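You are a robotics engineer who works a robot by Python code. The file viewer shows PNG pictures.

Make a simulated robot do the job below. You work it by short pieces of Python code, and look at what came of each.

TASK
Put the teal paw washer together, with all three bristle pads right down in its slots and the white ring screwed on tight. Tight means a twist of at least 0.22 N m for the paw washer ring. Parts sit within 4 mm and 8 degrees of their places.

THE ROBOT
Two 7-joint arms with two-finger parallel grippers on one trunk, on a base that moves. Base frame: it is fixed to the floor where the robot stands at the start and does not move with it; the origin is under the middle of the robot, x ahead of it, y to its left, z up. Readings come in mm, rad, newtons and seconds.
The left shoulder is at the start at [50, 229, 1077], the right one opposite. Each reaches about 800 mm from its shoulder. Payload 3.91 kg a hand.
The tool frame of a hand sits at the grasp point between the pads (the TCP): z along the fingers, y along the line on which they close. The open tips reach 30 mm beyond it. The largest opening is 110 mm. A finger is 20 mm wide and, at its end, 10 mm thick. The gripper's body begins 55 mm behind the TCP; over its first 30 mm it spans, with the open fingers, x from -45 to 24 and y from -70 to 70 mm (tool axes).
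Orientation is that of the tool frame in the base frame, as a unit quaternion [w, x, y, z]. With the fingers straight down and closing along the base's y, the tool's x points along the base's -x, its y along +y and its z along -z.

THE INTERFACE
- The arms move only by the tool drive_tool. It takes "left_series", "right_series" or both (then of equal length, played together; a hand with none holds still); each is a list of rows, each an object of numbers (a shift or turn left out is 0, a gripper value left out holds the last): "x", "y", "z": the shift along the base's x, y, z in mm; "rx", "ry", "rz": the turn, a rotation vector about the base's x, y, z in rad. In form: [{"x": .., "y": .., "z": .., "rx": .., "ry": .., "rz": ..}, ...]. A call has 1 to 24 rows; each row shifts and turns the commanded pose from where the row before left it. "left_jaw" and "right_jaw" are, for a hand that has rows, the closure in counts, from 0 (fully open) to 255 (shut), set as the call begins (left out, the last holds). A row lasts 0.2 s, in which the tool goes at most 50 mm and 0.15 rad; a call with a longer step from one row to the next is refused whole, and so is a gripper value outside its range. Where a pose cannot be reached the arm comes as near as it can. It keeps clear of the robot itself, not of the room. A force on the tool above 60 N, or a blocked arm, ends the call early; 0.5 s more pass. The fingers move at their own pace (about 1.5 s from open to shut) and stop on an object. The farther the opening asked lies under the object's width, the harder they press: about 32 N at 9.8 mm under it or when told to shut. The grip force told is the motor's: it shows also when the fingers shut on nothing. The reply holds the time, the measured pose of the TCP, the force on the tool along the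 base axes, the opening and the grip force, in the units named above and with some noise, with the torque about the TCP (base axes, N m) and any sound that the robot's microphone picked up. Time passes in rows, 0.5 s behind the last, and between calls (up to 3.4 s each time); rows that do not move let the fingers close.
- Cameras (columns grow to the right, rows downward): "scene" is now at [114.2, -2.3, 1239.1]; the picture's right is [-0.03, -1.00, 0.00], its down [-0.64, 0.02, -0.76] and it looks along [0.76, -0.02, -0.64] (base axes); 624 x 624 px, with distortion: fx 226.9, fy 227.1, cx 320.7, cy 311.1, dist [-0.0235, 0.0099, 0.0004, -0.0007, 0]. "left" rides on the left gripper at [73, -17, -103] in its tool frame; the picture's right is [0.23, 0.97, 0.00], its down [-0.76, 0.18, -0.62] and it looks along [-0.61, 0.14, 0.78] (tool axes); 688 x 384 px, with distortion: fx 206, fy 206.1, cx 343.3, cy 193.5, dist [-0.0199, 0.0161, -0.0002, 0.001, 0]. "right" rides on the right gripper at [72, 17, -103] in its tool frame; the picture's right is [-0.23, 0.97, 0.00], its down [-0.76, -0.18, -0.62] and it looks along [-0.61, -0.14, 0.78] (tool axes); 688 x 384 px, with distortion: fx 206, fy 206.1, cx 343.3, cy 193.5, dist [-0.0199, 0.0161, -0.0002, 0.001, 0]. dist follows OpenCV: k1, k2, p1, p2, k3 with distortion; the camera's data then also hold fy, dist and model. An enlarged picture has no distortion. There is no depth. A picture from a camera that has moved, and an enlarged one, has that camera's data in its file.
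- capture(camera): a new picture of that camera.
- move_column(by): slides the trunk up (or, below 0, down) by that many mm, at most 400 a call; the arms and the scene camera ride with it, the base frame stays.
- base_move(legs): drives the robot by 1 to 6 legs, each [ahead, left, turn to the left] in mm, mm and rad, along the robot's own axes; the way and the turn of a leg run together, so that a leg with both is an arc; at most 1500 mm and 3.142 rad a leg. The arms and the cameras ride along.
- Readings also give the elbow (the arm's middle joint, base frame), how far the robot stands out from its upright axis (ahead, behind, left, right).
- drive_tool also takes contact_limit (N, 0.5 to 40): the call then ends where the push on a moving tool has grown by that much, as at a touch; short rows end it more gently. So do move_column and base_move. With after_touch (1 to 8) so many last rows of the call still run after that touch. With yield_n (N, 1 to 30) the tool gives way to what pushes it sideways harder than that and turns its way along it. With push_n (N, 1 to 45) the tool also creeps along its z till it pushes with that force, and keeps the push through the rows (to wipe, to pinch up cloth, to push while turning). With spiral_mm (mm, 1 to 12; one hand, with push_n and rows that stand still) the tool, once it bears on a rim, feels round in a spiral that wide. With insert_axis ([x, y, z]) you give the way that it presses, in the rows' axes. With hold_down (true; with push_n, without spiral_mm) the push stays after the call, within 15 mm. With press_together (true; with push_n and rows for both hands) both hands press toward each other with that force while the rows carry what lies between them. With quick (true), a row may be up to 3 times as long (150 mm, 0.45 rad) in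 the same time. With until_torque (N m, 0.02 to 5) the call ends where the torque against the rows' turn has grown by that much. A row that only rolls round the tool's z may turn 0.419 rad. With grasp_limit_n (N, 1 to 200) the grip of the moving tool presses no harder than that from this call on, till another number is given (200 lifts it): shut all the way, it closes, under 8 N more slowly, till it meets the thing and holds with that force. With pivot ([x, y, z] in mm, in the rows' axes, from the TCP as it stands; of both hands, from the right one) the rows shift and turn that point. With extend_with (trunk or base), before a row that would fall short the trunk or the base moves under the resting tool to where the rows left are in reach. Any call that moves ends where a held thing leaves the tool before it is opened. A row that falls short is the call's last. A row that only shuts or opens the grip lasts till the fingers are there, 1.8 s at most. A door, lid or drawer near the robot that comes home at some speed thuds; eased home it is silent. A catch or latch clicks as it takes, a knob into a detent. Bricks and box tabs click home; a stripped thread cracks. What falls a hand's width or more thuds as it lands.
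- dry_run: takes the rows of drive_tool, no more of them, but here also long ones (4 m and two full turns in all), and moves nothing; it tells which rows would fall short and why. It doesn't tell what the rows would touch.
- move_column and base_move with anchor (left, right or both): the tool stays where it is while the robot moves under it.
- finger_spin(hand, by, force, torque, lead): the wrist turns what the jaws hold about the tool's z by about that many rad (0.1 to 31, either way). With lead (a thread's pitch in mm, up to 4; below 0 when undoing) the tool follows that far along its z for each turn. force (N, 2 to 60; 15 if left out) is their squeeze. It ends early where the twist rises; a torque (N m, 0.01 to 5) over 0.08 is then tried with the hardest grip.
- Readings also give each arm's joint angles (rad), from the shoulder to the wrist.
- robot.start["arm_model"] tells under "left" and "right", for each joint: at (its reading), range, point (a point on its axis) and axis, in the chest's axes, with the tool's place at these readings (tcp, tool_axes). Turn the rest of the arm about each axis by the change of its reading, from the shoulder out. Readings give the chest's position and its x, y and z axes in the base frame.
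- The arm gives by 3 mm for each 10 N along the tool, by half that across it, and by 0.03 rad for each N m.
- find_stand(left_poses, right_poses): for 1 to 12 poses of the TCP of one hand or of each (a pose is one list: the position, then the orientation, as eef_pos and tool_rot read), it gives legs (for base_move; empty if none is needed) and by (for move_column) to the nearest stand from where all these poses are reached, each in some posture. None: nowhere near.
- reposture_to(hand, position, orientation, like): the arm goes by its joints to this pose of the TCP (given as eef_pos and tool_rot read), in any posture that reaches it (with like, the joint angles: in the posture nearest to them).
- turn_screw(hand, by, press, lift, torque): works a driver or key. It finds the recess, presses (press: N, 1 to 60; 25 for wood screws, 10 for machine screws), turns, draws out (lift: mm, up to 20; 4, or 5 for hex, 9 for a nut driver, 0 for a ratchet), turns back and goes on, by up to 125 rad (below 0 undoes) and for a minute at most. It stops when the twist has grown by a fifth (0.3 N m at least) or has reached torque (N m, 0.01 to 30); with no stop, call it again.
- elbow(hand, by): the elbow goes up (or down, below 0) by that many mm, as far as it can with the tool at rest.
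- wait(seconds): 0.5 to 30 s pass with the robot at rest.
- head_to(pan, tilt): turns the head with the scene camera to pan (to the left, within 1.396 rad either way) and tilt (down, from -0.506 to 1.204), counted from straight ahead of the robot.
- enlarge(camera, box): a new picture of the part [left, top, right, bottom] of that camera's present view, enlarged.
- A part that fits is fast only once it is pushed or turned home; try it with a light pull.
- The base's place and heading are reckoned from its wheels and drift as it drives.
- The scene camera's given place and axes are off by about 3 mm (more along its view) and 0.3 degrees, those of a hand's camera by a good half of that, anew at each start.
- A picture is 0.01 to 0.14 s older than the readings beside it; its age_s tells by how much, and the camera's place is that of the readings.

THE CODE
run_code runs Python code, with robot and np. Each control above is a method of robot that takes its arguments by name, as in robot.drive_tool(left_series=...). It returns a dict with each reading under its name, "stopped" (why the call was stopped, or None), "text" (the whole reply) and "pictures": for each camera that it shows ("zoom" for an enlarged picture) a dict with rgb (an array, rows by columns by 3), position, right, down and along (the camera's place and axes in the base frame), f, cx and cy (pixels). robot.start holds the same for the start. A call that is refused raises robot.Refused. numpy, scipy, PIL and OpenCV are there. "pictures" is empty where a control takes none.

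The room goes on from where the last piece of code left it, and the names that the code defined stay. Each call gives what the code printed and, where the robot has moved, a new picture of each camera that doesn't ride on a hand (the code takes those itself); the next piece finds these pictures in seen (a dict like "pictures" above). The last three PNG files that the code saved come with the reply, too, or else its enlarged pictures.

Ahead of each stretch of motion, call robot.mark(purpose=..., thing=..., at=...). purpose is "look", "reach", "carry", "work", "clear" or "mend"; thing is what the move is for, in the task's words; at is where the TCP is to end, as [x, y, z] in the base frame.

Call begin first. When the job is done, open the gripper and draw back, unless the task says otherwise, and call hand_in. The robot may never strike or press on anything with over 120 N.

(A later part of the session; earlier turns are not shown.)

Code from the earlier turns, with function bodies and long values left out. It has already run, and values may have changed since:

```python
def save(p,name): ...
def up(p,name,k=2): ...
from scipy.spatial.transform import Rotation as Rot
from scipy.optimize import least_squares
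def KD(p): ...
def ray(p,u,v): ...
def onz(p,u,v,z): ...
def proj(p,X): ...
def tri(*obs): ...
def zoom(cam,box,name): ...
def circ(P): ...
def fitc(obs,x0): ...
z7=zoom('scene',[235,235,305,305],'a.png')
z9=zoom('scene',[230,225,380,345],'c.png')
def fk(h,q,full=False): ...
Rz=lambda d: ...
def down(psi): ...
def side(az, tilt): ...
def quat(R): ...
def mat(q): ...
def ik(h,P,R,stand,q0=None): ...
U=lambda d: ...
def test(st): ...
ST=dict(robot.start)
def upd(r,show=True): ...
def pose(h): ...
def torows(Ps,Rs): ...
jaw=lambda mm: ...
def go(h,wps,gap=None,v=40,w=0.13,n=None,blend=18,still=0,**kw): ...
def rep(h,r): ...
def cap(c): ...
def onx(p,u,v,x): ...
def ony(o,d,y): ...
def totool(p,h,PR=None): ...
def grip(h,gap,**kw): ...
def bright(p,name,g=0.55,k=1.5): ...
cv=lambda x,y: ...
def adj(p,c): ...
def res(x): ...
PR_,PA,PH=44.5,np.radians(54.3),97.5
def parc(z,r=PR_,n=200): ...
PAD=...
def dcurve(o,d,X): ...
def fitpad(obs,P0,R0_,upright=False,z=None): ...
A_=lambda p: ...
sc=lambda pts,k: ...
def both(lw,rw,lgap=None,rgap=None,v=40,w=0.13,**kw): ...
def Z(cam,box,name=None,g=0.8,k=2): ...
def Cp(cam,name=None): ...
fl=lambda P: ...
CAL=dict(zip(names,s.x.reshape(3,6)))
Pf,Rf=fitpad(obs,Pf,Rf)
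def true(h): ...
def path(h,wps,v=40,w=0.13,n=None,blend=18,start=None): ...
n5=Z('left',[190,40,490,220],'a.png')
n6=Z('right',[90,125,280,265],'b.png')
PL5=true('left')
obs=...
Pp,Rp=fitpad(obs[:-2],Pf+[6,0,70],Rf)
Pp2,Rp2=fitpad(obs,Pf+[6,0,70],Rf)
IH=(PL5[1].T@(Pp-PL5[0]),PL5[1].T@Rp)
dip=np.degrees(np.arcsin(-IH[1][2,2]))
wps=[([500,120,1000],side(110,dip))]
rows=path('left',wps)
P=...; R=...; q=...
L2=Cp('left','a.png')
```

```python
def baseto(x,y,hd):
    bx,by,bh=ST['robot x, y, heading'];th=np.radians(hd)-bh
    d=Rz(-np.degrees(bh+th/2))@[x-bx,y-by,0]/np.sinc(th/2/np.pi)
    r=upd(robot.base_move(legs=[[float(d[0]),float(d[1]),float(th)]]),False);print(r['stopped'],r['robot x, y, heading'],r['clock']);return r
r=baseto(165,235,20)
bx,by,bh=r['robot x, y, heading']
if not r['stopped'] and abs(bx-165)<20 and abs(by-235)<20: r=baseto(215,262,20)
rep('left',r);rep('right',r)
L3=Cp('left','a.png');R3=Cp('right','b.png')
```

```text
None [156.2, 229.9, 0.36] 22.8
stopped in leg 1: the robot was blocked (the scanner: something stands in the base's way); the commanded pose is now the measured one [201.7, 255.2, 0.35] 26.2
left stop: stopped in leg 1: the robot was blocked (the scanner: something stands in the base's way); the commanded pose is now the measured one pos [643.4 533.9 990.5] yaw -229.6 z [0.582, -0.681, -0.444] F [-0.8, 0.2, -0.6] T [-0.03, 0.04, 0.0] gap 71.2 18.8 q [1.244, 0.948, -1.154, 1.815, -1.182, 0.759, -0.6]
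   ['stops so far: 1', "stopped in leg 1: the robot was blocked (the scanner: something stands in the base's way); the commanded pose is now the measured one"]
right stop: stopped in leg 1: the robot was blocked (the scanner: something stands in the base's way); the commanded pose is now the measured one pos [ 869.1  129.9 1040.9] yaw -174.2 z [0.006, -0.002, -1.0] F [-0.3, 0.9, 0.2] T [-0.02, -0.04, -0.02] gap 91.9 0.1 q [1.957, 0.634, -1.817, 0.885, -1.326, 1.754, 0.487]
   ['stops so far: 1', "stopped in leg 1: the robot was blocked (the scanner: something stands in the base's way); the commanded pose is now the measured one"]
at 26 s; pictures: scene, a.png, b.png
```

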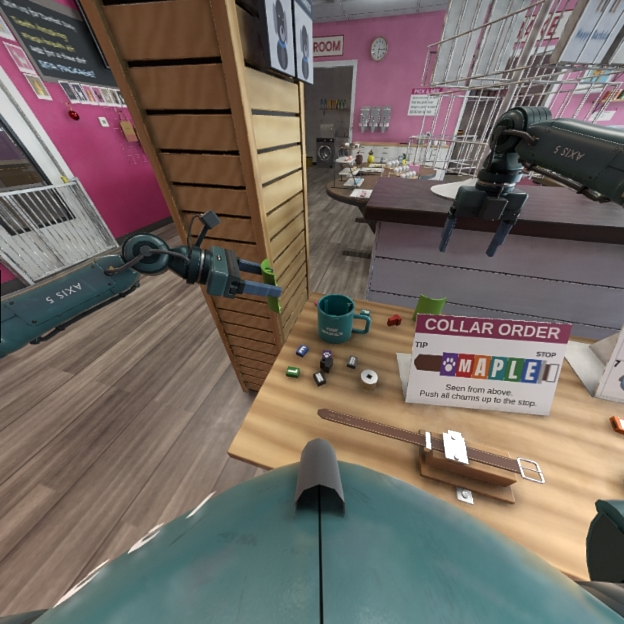

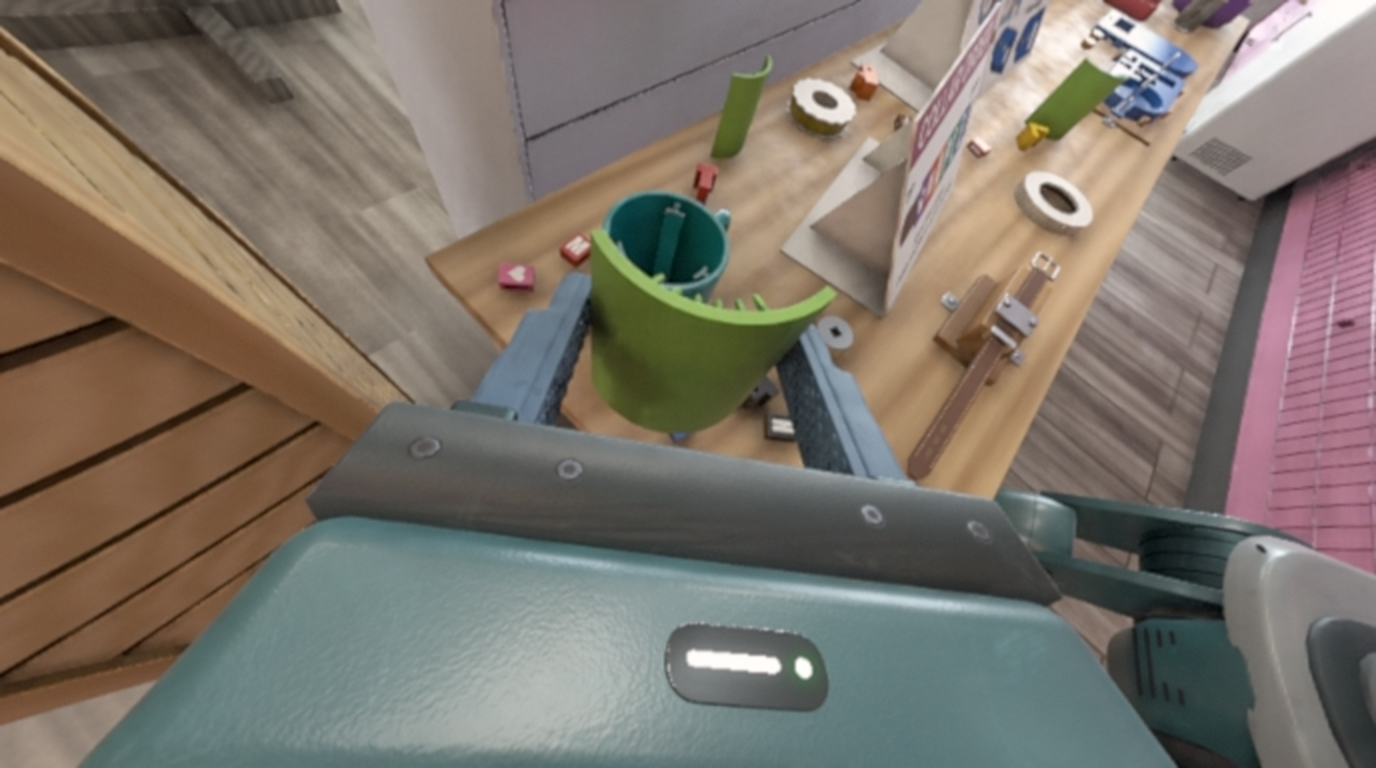

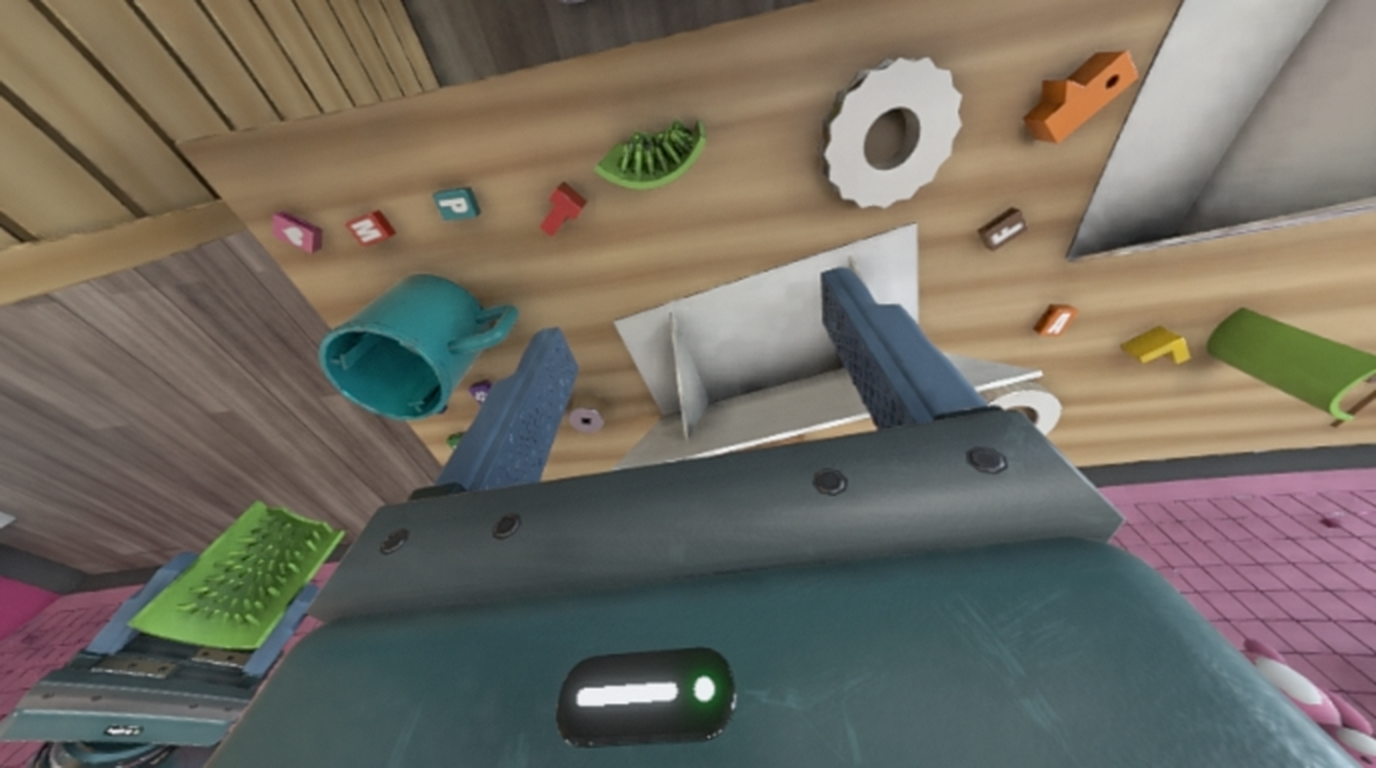

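```python
def Zat(cam,X,half,name=None,g=0.6,k=2):
    p=adj(cap(cam),CAL[cam]);u,v=proj(p,X)[0];H,W=p['rgb'].shape[:2];hu=half*W/H
    u=np.clip(u,hu,W-hu);v=np.clip(v,half,H-half)
    return Z(cam,[u-hu,v-half,u+hu,v+half],name,g,k)
u1=Z('left',[275,88,395,155],'a.png',0.6)
u2=Z('right',[130,132,280,216],'b.png',0.6)
u3=Z('scene',[310,285,374,349],'c.png',0.6,1.5)
```

```text
at 26 s; pictures: a.png, b.png, c.png
```

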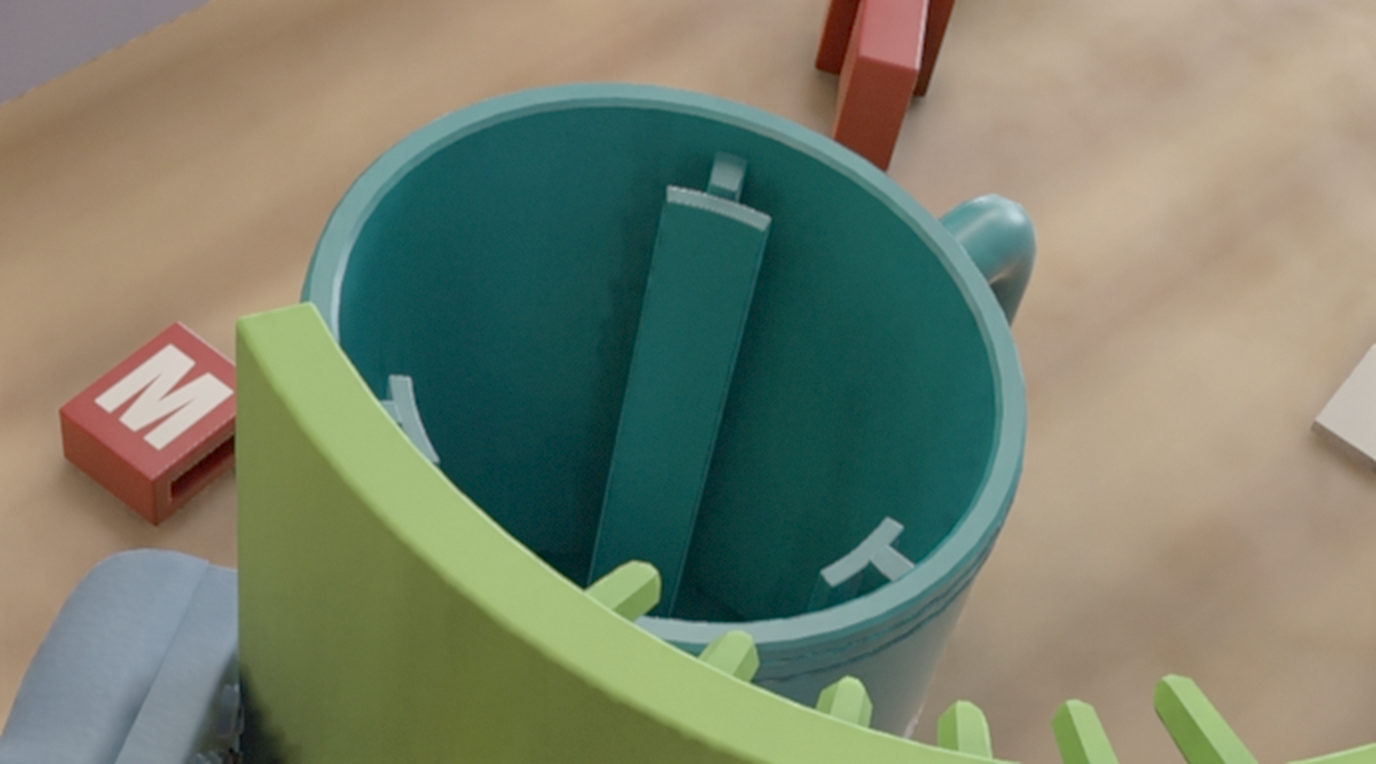

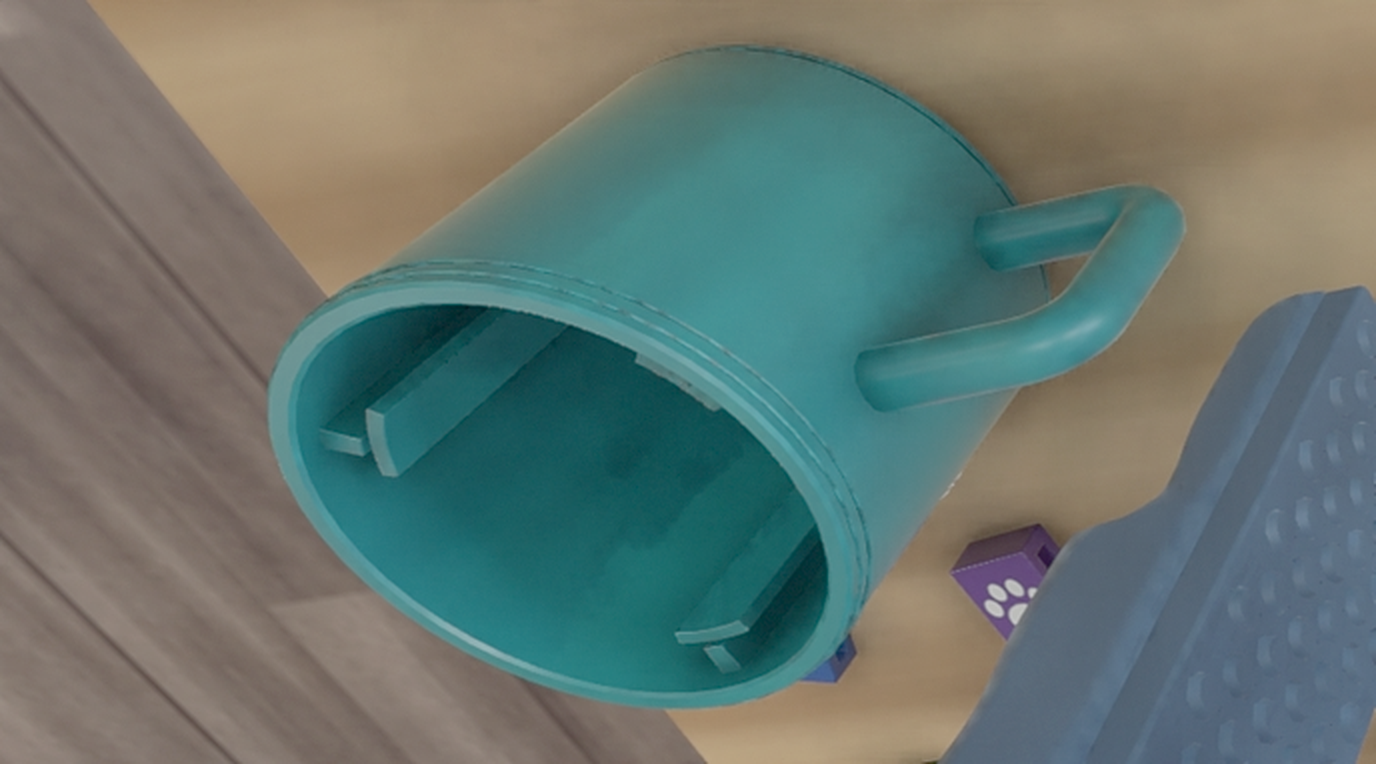

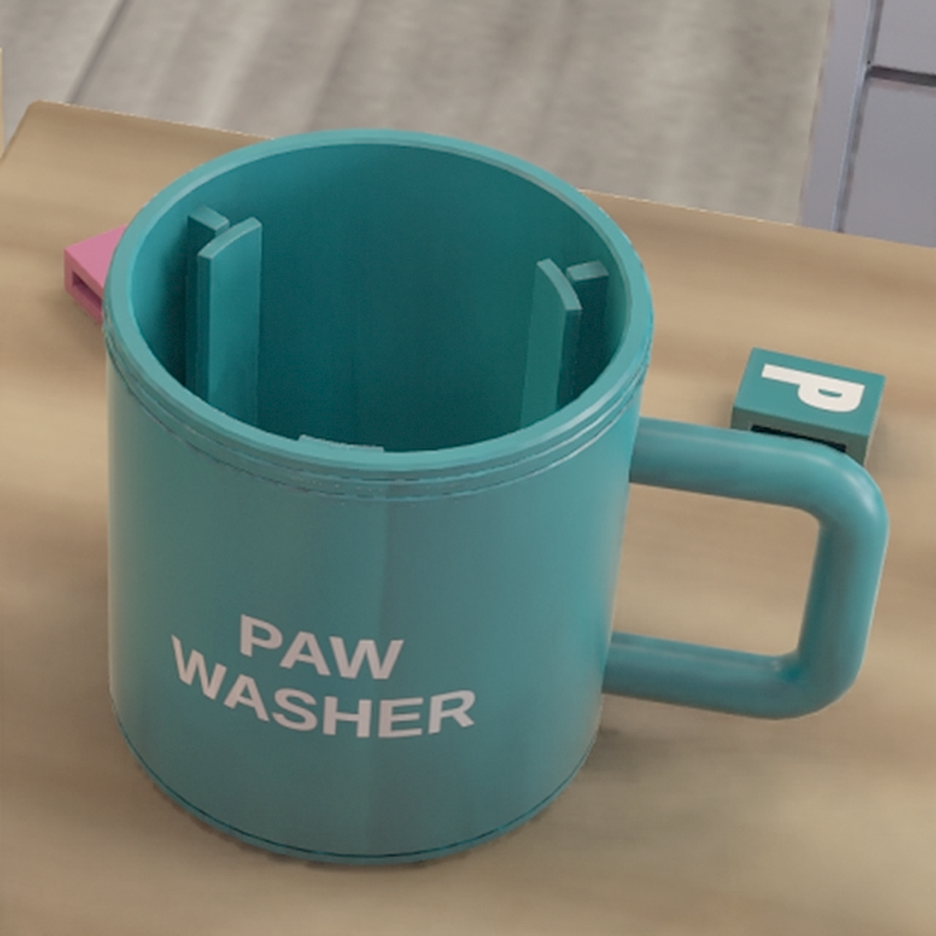

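```python
def T3(l=None,r=None,s=None):
    o=[]
    if l:o.append((u1,l[0]/2,l[1]/2))
    if r:o.append((u2,r[0]/2,r[1]/2))
    if s:o.append((u3,s[0]/1.5,s[1]/1.5))
    return tri(*o)
ri1=sc([(340,310),(365,222),(440,150),(520,117),(600,106),(700,117),(800,155),(890,215),(960,300),(996,400),(983,480),(940,546),(860,598),(760,621),(680,621)],2)
ri2=sc([(297,400),(315,350),(380,313),(460,303),(560,321),(660,365),(740,424),(800,497),(829,580),(810,641),(750,681),(670,692),(570,677),(470,632),(380,562),(320,482)],2)
ri3=sc([(133,290),(160,220),(240,165),(360,143),(480,160),(570,210),(627,300),(605,370),(530,427),(400,452),(280,433),(190,388),(148,340)],1.5)
ro1=sc([(303,295),(340,205),(420,130),(510,94),(600,82),(710,96),(820,137),(930,208),(995,298),(1026,420)],2)
ro2=sc([(268,410),(290,485),(370,578),(470,647),(570,690),(680,708),(760,696)],2)
fi=fitc([(u1,ri1),(u2,ri2),(u3,ri3)],[768,404,866,46]);print('inner',fi)
Mc=fi[0][:3].copy()
for p,pts in ((u1,ri1),(u2,ri2),(u3,ri3),(u1,ro1),(u2,ro2)): print(circ([onz(p,*q,Mc[2]) for q in pts]))
pol=lambda X,C=None:(lambda d:(round(float(np.hypot(*d[:2])),1),round(float(np.degrees(np.arctan2(d[1],d[0]))%360),1),round(float(X[2]),1)))(np.array(X)-(Mc if C is None else C))
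for n,k in {'A o+':dict(l=(668,186),s=(550,258)),'A o-':dict(l=(772,218),s=(581,309)),'A i+':dict(l=(667,200),s=(537,263),r=(636,363)),'A i-':dict(l=(766,231),s=(566,309),r=(713,410)),'A w+':dict(l=(715,153),s=(599,261)),'A w-':dict(l=(747,162),s=(608,275)),
 'B o-':dict(l=(389,375),r=(367,409),s=(253,217)),'B i-':dict(l=(411,376),r=(382,416),s=(262,224)),'B o+':dict(r=(383,474),s=(198,255)),'B i+':dict(l=(439,459),r=(398,476),s=(211,259)),'B w-':dict(r=(321,430),s=(207,207)),'B w+':dict(r=(326,447),s=(190,218)),
 'C i-':dict(l=(821,572),r=(676,633),s=(301,436)),'C o-':dict(l=(831,586),r=(680,643)),'C i+':dict(l=(887,517),r=(739,621),s=(383,447)),'C o+':dict(l=(903,527),r=(748,631))}.items():
    X,e=T3(**k);print(n,X,e,pol(X))
print('base',fitc([(u2,sc([(660,62),(740,44),(830,60),(920,105),(990,165)],2)),(u3,sc([(125,748),(180,815),(270,855),(360,865),(460,848),(550,800),(595,735)],1.5))],[768,404,761,50]))
print('handle',pol(T3(r=(1065,335),s=(830,490))[0]),pol(T3(r=(1150,215),s=(820,680))[0]))
pS=Cp('scene');print('E charm',onz(pS,303,350,773),pol(onz(pS,303,350,773)),'table left edge',onz(L3,427/2,259/2,761),onz(pS,228,452,761))
```

```text
inner (array([767.1, 403.6, 863.8,  45.2]), np.float64(2.7))
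(array([768.1, 402.7]), np.float64(45.5), np.float64(0.5))
(array([767.8, 405.1]), np.float64(44.9), np.float64(1.2))
(array([764.7, 402.8]), np.float64(44.8), np.float64(0.8))
(array([768.2, 402.2]), np.float64(50.0), np.float64(0.6))
(array([768.6, 404.1]), np.float64(50.3), np.float64(0.4))
A o+ [795.6 377.  856. ] [1.3, 1.3] (39.0, 317.0, 856.0)
A o- [782.6 368.  856.1] [1.4, 1.4] (38.8, 293.5, 856.1)
A i+ [793.3 379.8 856.8] [1.2, 1.2, 1.9] (35.4, 317.7, 856.8)
A i- [781.6 371.3 856.7] [1.2, 1.5, 1.8] (35.4, 294.2, 856.7)
A w+ [795.7 367.8 857.6] [1.3, 1.3] (45.8, 308.6, 857.6)
A w- [791.6 365.1 858. ] [1.3, 1.3] (45.6, 302.5, 858.0)
B o- [790.  434.5 856.4] [1.2, 1.3, 1.9] (38.5, 53.5, 856.4)
B i- [788.3 432.3 856.7] [1.1, 1.6, 1.9] (35.7, 53.5, 856.7)
B o+ [775.7 442.  855.2] [1.5, 1.5] (39.4, 77.4, 855.2)
B i+ [775.3 438.3 856.4] [1.2, 1.5, 2.0] (35.7, 76.7, 856.4)
B w- [787.7 444.2 857.5] [1.7, 1.7] (45.5, 63.1, 857.5)
B w+ [783.9 446.3 857.1] [1.6, 1.6] (45.9, 68.5, 857.1)
C i- [731.8 407.5 856.5] [1.2, 1.5, 1.8] (35.5, 173.7, 856.5)
C o- [730.  408.1 857.9] [0.8, 0.8] (37.4, 173.1, 857.9)
C i+ [733.4 393.  856.7] [1.1, 1.5, 1.8] (35.3, 197.5, 856.7)
C o+ [731.4 392.6 858.1] [0.8, 0.8] (37.4, 197.1, 858.1)
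base (array([765.7, 404.9, 763.2,  51. ]), np.float64(1.5))
handle (86.0, 275.4, 830.4) (89.0, 275.6, 782.7)
E charm [662.12 460.45 773.  ] (119.4, 151.6, 773.0) table left edge [937.33 535.99 761.  ] [394.  505.5 761. ]
at 26 s; pictures: none, as the robot has not moved
```

```python
def handfor(IH,C,az,zbot,dn=-0.6):
    Rp=Rz(az);Pp=np.array([C[0],C[1],zbot+PH])+(PR_*np.cos(PA)+dn)*U(az)
    R=Rp@IH[1].T;return Pp-R@IH[0],R
Ml=np.array([768.1,402.6,863.8])
r=go('left',[handfor(IH,Ml,125.4,872)],v=35)
PL6=true('left');print(PL6[0],handfor(IH,Ml,125.4,872)[0])
v1=Z('left',[235,105,445,222],'a.png',0.6)
v2=Z('right',[80,132,280,244],'b.png',0.6)
v3=Z('scene',[285,250,375,340],'c.png',0.6,1.5)
```

```text
left stop: None pos [738.7 441.9 942.4] yaw -232.7 z [0.542, -0.712, -0.446] F [-0.5, 0.3, -0.6] T [0.01, 0.04, 0.0] gap 71.2 19.1 q [1.25, 0.527, -1.243, 1.468, -1.299, 0.707, -0.637]
   ["left joints allow a turn about the tool's z of: [2.269, -5.061]", 'stops so far: 1']
[738.2  439.86 945.26] [739.76 440.12 945.56]
at 28 s; pictures: scene, a.png, b.png, c.png
```

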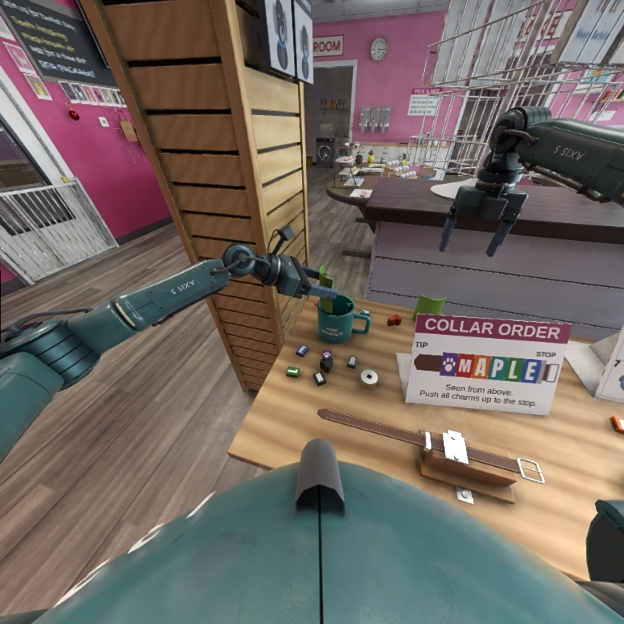

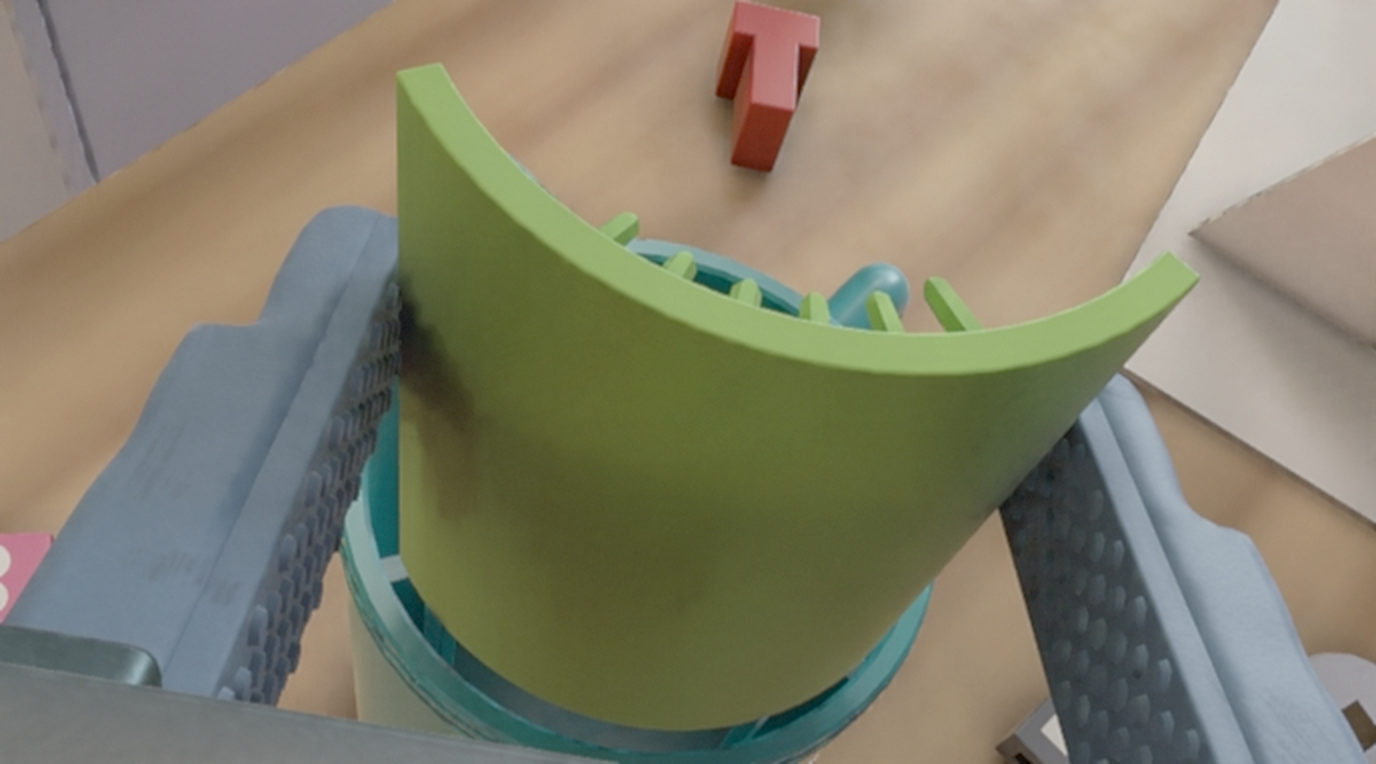

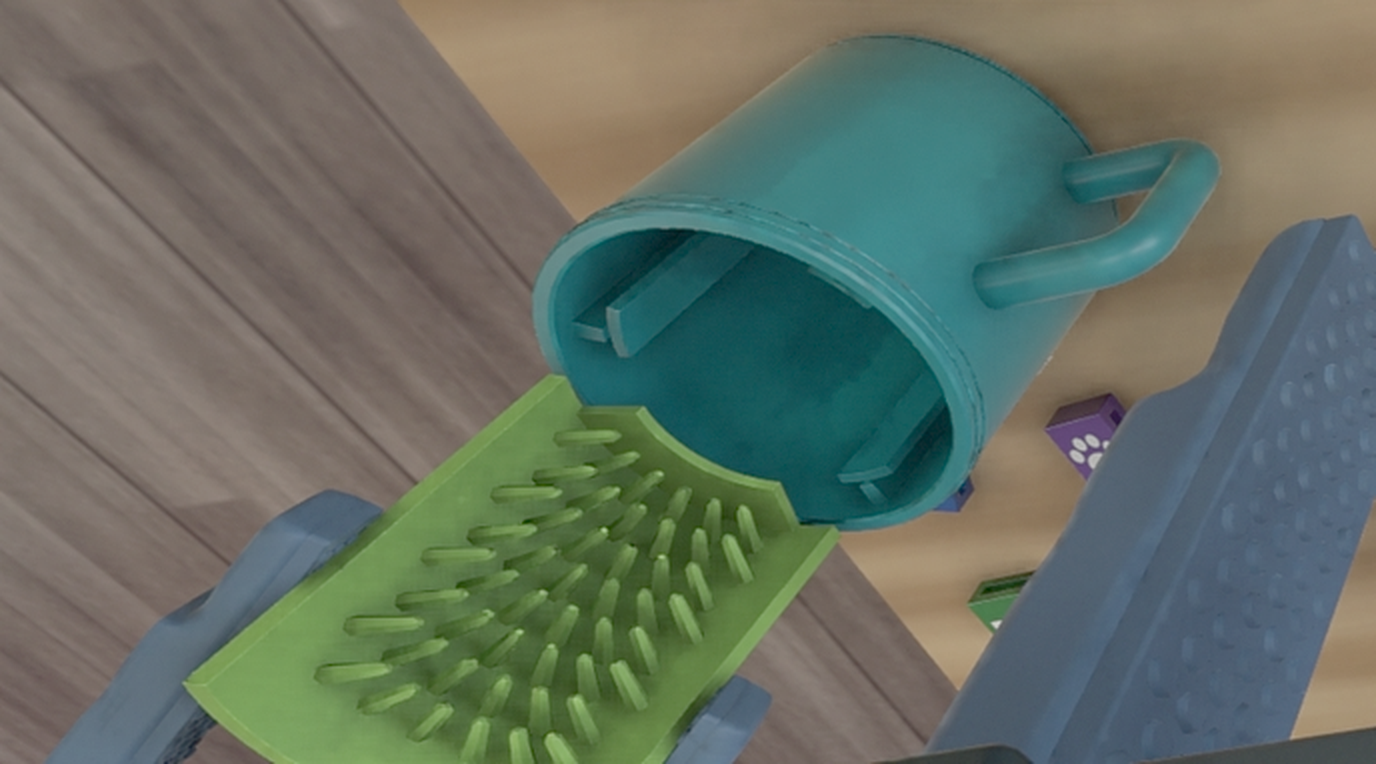

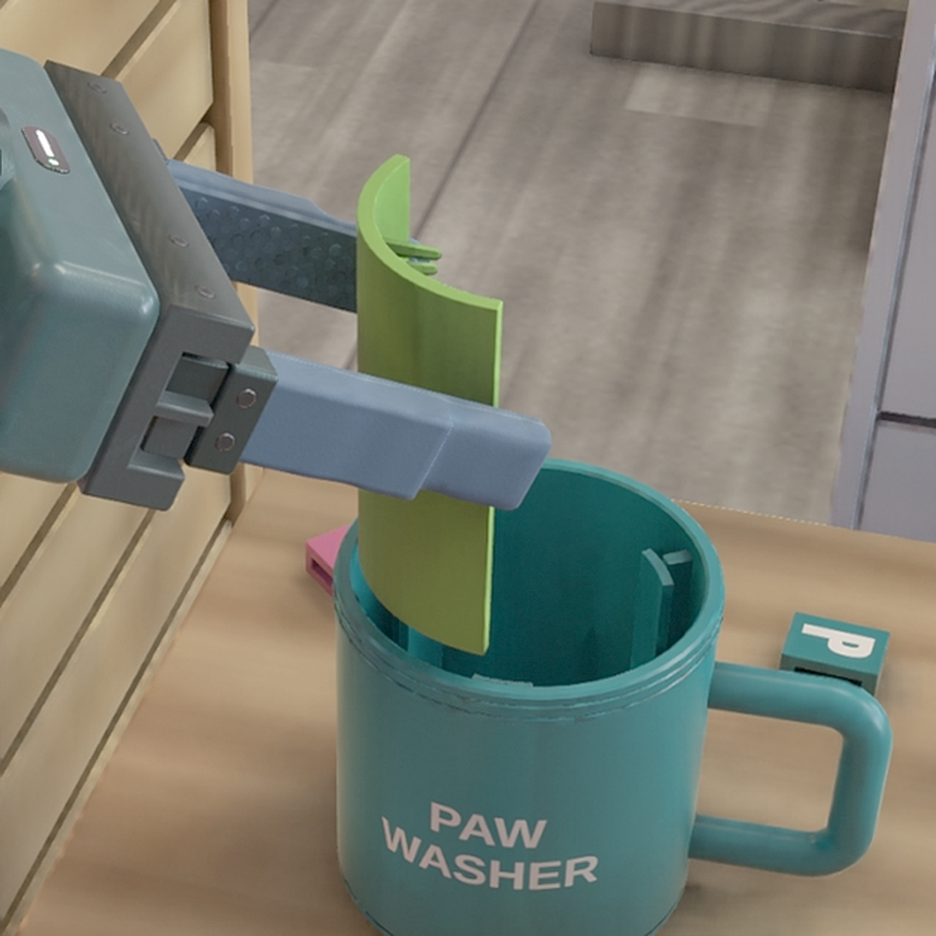

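```python
def ring3(C,r,dz=0): a=np.linspace(0,2*np.pi,361);return np.c_[C[0]+r*np.cos(a),C[1]+r*np.sin(a),np.full(361,C[2]+dz)]
def tie(p,obs):
    def f(x): return np.concatenate([dcurve(o+x,d,X) for X,pts in obs for o,d in [ray(p,*q) for q in pts]]+[x*.12])
    s=least_squares(f,np.zeros(3));q=dict(p);q['position']=p['position']+s.x;print('tie',s.x,np.abs(s.fun).max().round(2));return q
pt=lambda C,r,az,dz:(C+r*U(az)+[0,0,dz])[None]
t1=tie(v1,[(ring3(Ml,45.6),sc([(382,565),(420,627),(490,692),(570,733),(670,751),(760,738),(830,700),(650,254),(730,275),(790,309)],2)),(ring3(Ml,50),sc([(650,239),(730,259),(800,296)],2))])
t2=tie(v2,[(ring3(Ml,45.6),sc([(555,305),(575,262),(670,228),(750,243),(850,292),(925,365),(954,440),(935,490),(870,518)],2)),(ring3(Ml,50),sc([(533,310),(860,531)],2)),(pt(Ml,38.5,77.3,-7.2),sc([(619,357)],2)),(pt(Ml,38.5,173.5,-7.2),sc([(842,483)],2))])
t3=tie(v3,[(ring3(Ml,45.6),sc([(352,570),(385,630),(450,671),(540,687),(640,669),(695,625),(706,585),(675,520),(600,477)],1.5)),(pt(Ml,35.5,173.5,-7.2),sc([(475,675)],1.5)),(pt(Ml,38.5,293.5,-7.2),sc([(673,585)],1.5))])
obs=[(t1,'t-',sc([(397,73)],2)),(t1,'t+',sc([(1200,277)],2)),(t1,'ti-',sc([(440,63)],2)),(t1,'ti+',sc([(1171,251)],2)),(t1,'b-',sc([(401,558)],2)),(t1,'bot',sc([(440,620),(520,686),(600,720),(690,730),(780,712),(850,673)],2)),(t1,'top',sc([(560,255),(700,335),(900,374),(1080,352)],2)),
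(t2,'b-',sc([(551,375)],2)),(t2,'bi-',sc([(566,378)],2)),(t2,'t-',sc([(184,684)],2)),(t2,'bi+',sc([(833,526)],2)),(t2,'b+',sc([(840,534)],2)),
(t3,'b+',sc([(484,654)],1.5)),(t3,'t+',sc([(498,310)],1.5)),(t3,'t-',sc([(398,154)],1.5)),(t3,'bot',sc([(380,601),(430,638)],1.5))]
Pp,Rp=fitpad(obs,PL6[0]+PL6[1]@IH[0],PL6[1]@IH[1]);print('expected',PL6[0]+PL6[1]@IH[0])
for k in ('b-','bi-','b+','bi+','t-','t+'): print(k,pol((PAD[k]@Rp.T+Pp)[0],Ml))
print('apex',pol(PAD['bot'][100]@Rp.T+Pp,Ml),pol(PAD['top'][100]@Rp.T+Pp,Ml))
IH1=(PL6[1].T@(Pp-PL6[0]),PL6[1].T@Rp);print(handfor(IH1,Ml,125.4,872)[0]-PL6[0])
print('finger low corner',pol(PL6[0]+PL6[1]@[-10,40,30],Ml),'body',pol(PL6[0]+PL6[1]@[-45,0,-55],Ml))
```

```text
tie [ 0.71  0.38 -0.39] 0.53
tie [ 2.1  -4.89  1.76] 0.59
tie [-0.43 -0.95  3.34] 0.57
pad at [752.92 423.5  968.67] normal az 125.5 up [0.0, 0.001, 1.0] err 0.69
expected [751.97 423.1  969.19]
b- (44.1, 71.2, 871.1)
bi- (41.1, 71.2, 871.1)
b+ (44.6, 180.3, 871.2)
bi+ (41.6, 180.3, 871.2)
t- (44.2, 71.2, 968.6)
t+ (44.6, 180.1, 968.7)
apex (44.3, 126.2, 871.2) (44.4, 126.1, 968.7)
[ 0.52 -0.16  0.85]
finger low corner (48.5, 185.7, 923.1) body (117.1, 127.8, 929.5)
at 28 s; pictures: none, as the robot has not moved
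```

```python
P,R=true('left')
r=go('left',[(P+[0.6,-0.1,-55],R)],v=10,contact_limit=4)
print(true('left')[0]-P)
v1=Z('left',[235,105,445,222],'a.png',0.6)
v2=Z('right',[80,132,280,244],'b.png',0.6)
v3=Z('scene',[285,262,375,352],'c.png',0.6,1.5)
```

```text
left stop: stopped in row 4 (left hand): the force on the tool changed by as much as was asked; the commanded pose now lies on the row's line, as far along as the tool got pos [737.3 439.6 927.7] yaw -232.6 z [0.545, -0.712, -0.444] F [-0.3, -0.3, 1.5] T [0.05, -0.07, -0.02] gap 71.2 18.0 q [1.22, 0.524, -1.244, 1.463, -1.304, 0.688, -0.661]
   ["left joints allow a turn about the tool's z of: [2.269, -5.061]", 'stops so far: 1', "stopped in row 4 (left hand): the force on the tool changed by as much as was asked; the commanded pose now lies on the row's line, as far along as the tool got"]
[ -0.57  -0.49 -14.43]
at 30 s; pictures: scene, a.png, b.png, c.png
```

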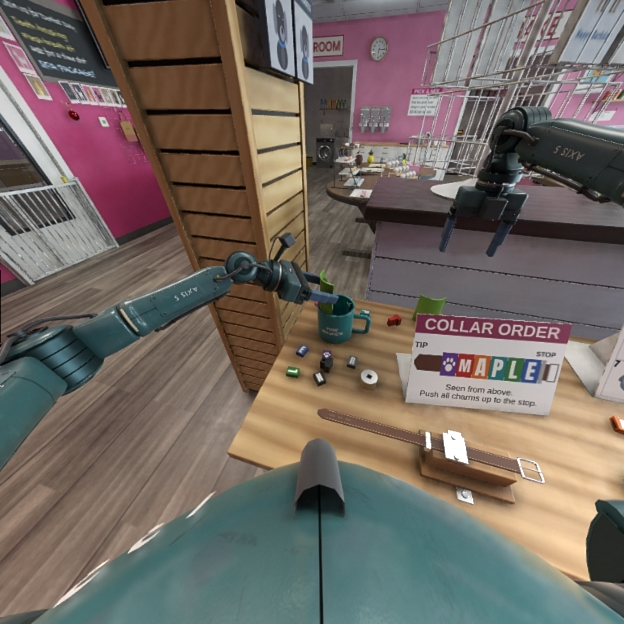

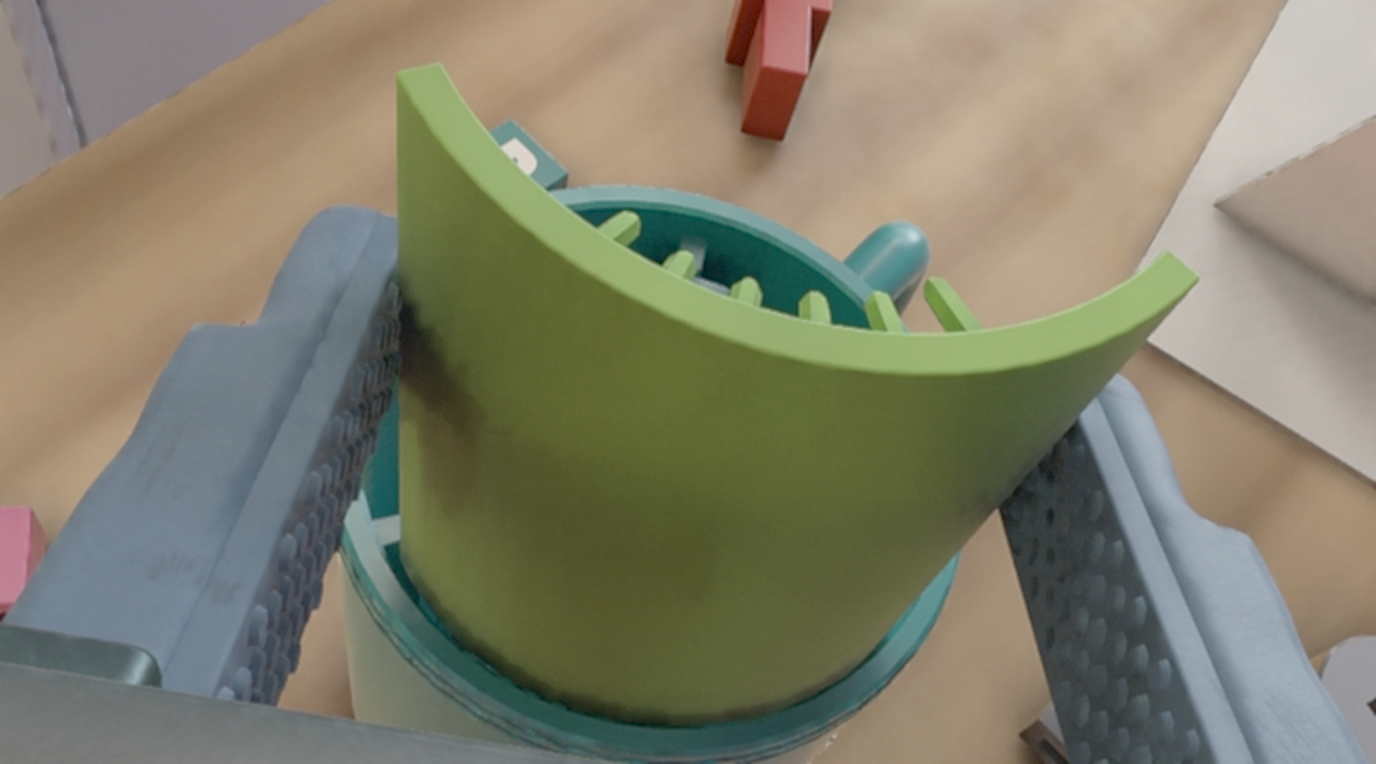

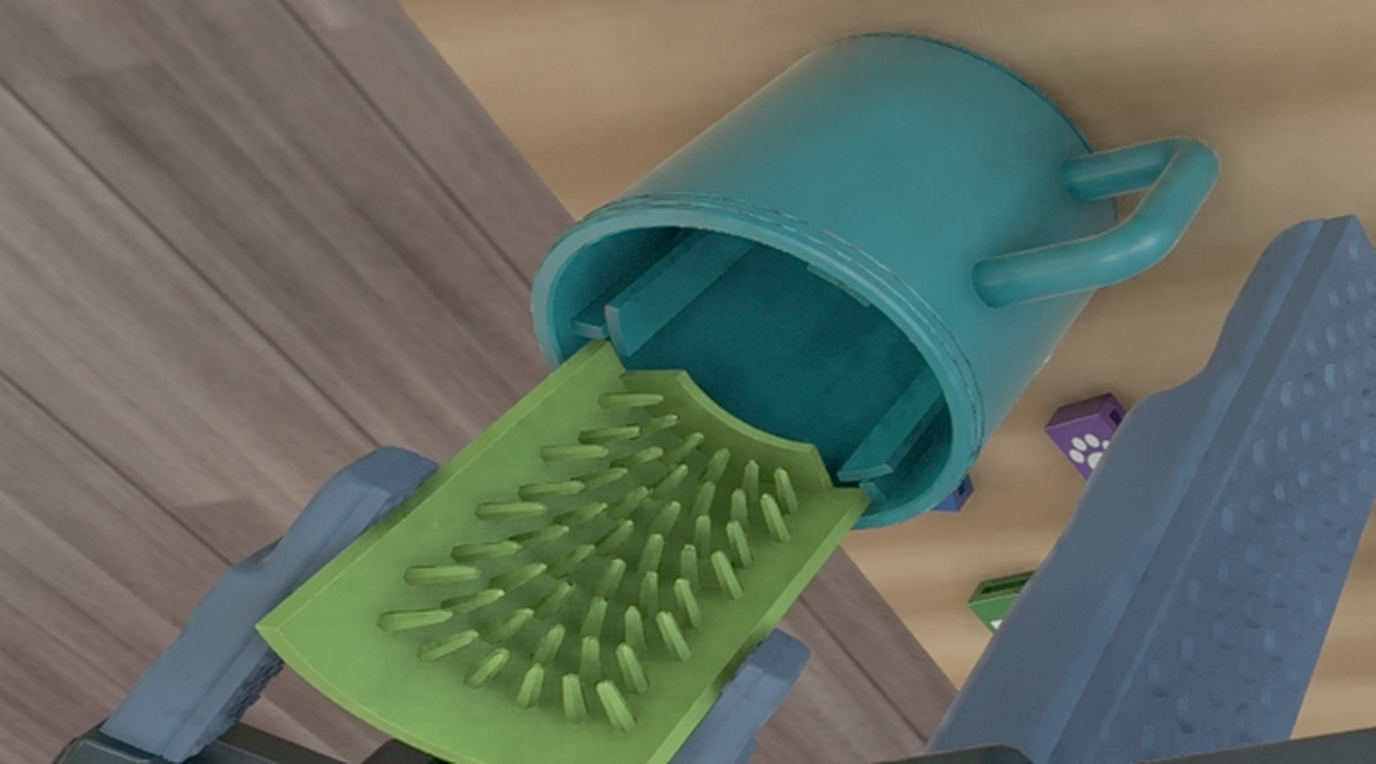

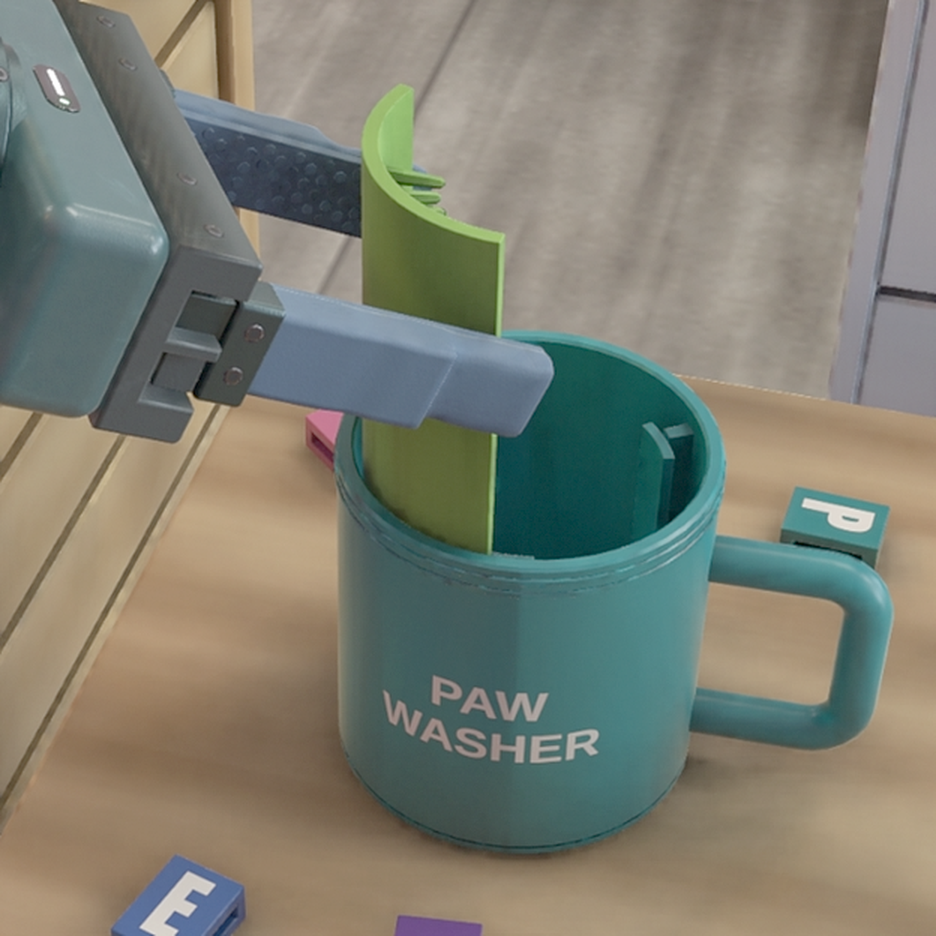

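```python
g1=Z('right',[135,163,205,202],'a.png',0.5)
g2=Z('right',[170,183,240,222],'b.png',0.5)
g3=Z('left',[265,165,335,204],'c.png',0.5)
```

```text
at 30 s; pictures: a.png, b.png, c.png
```

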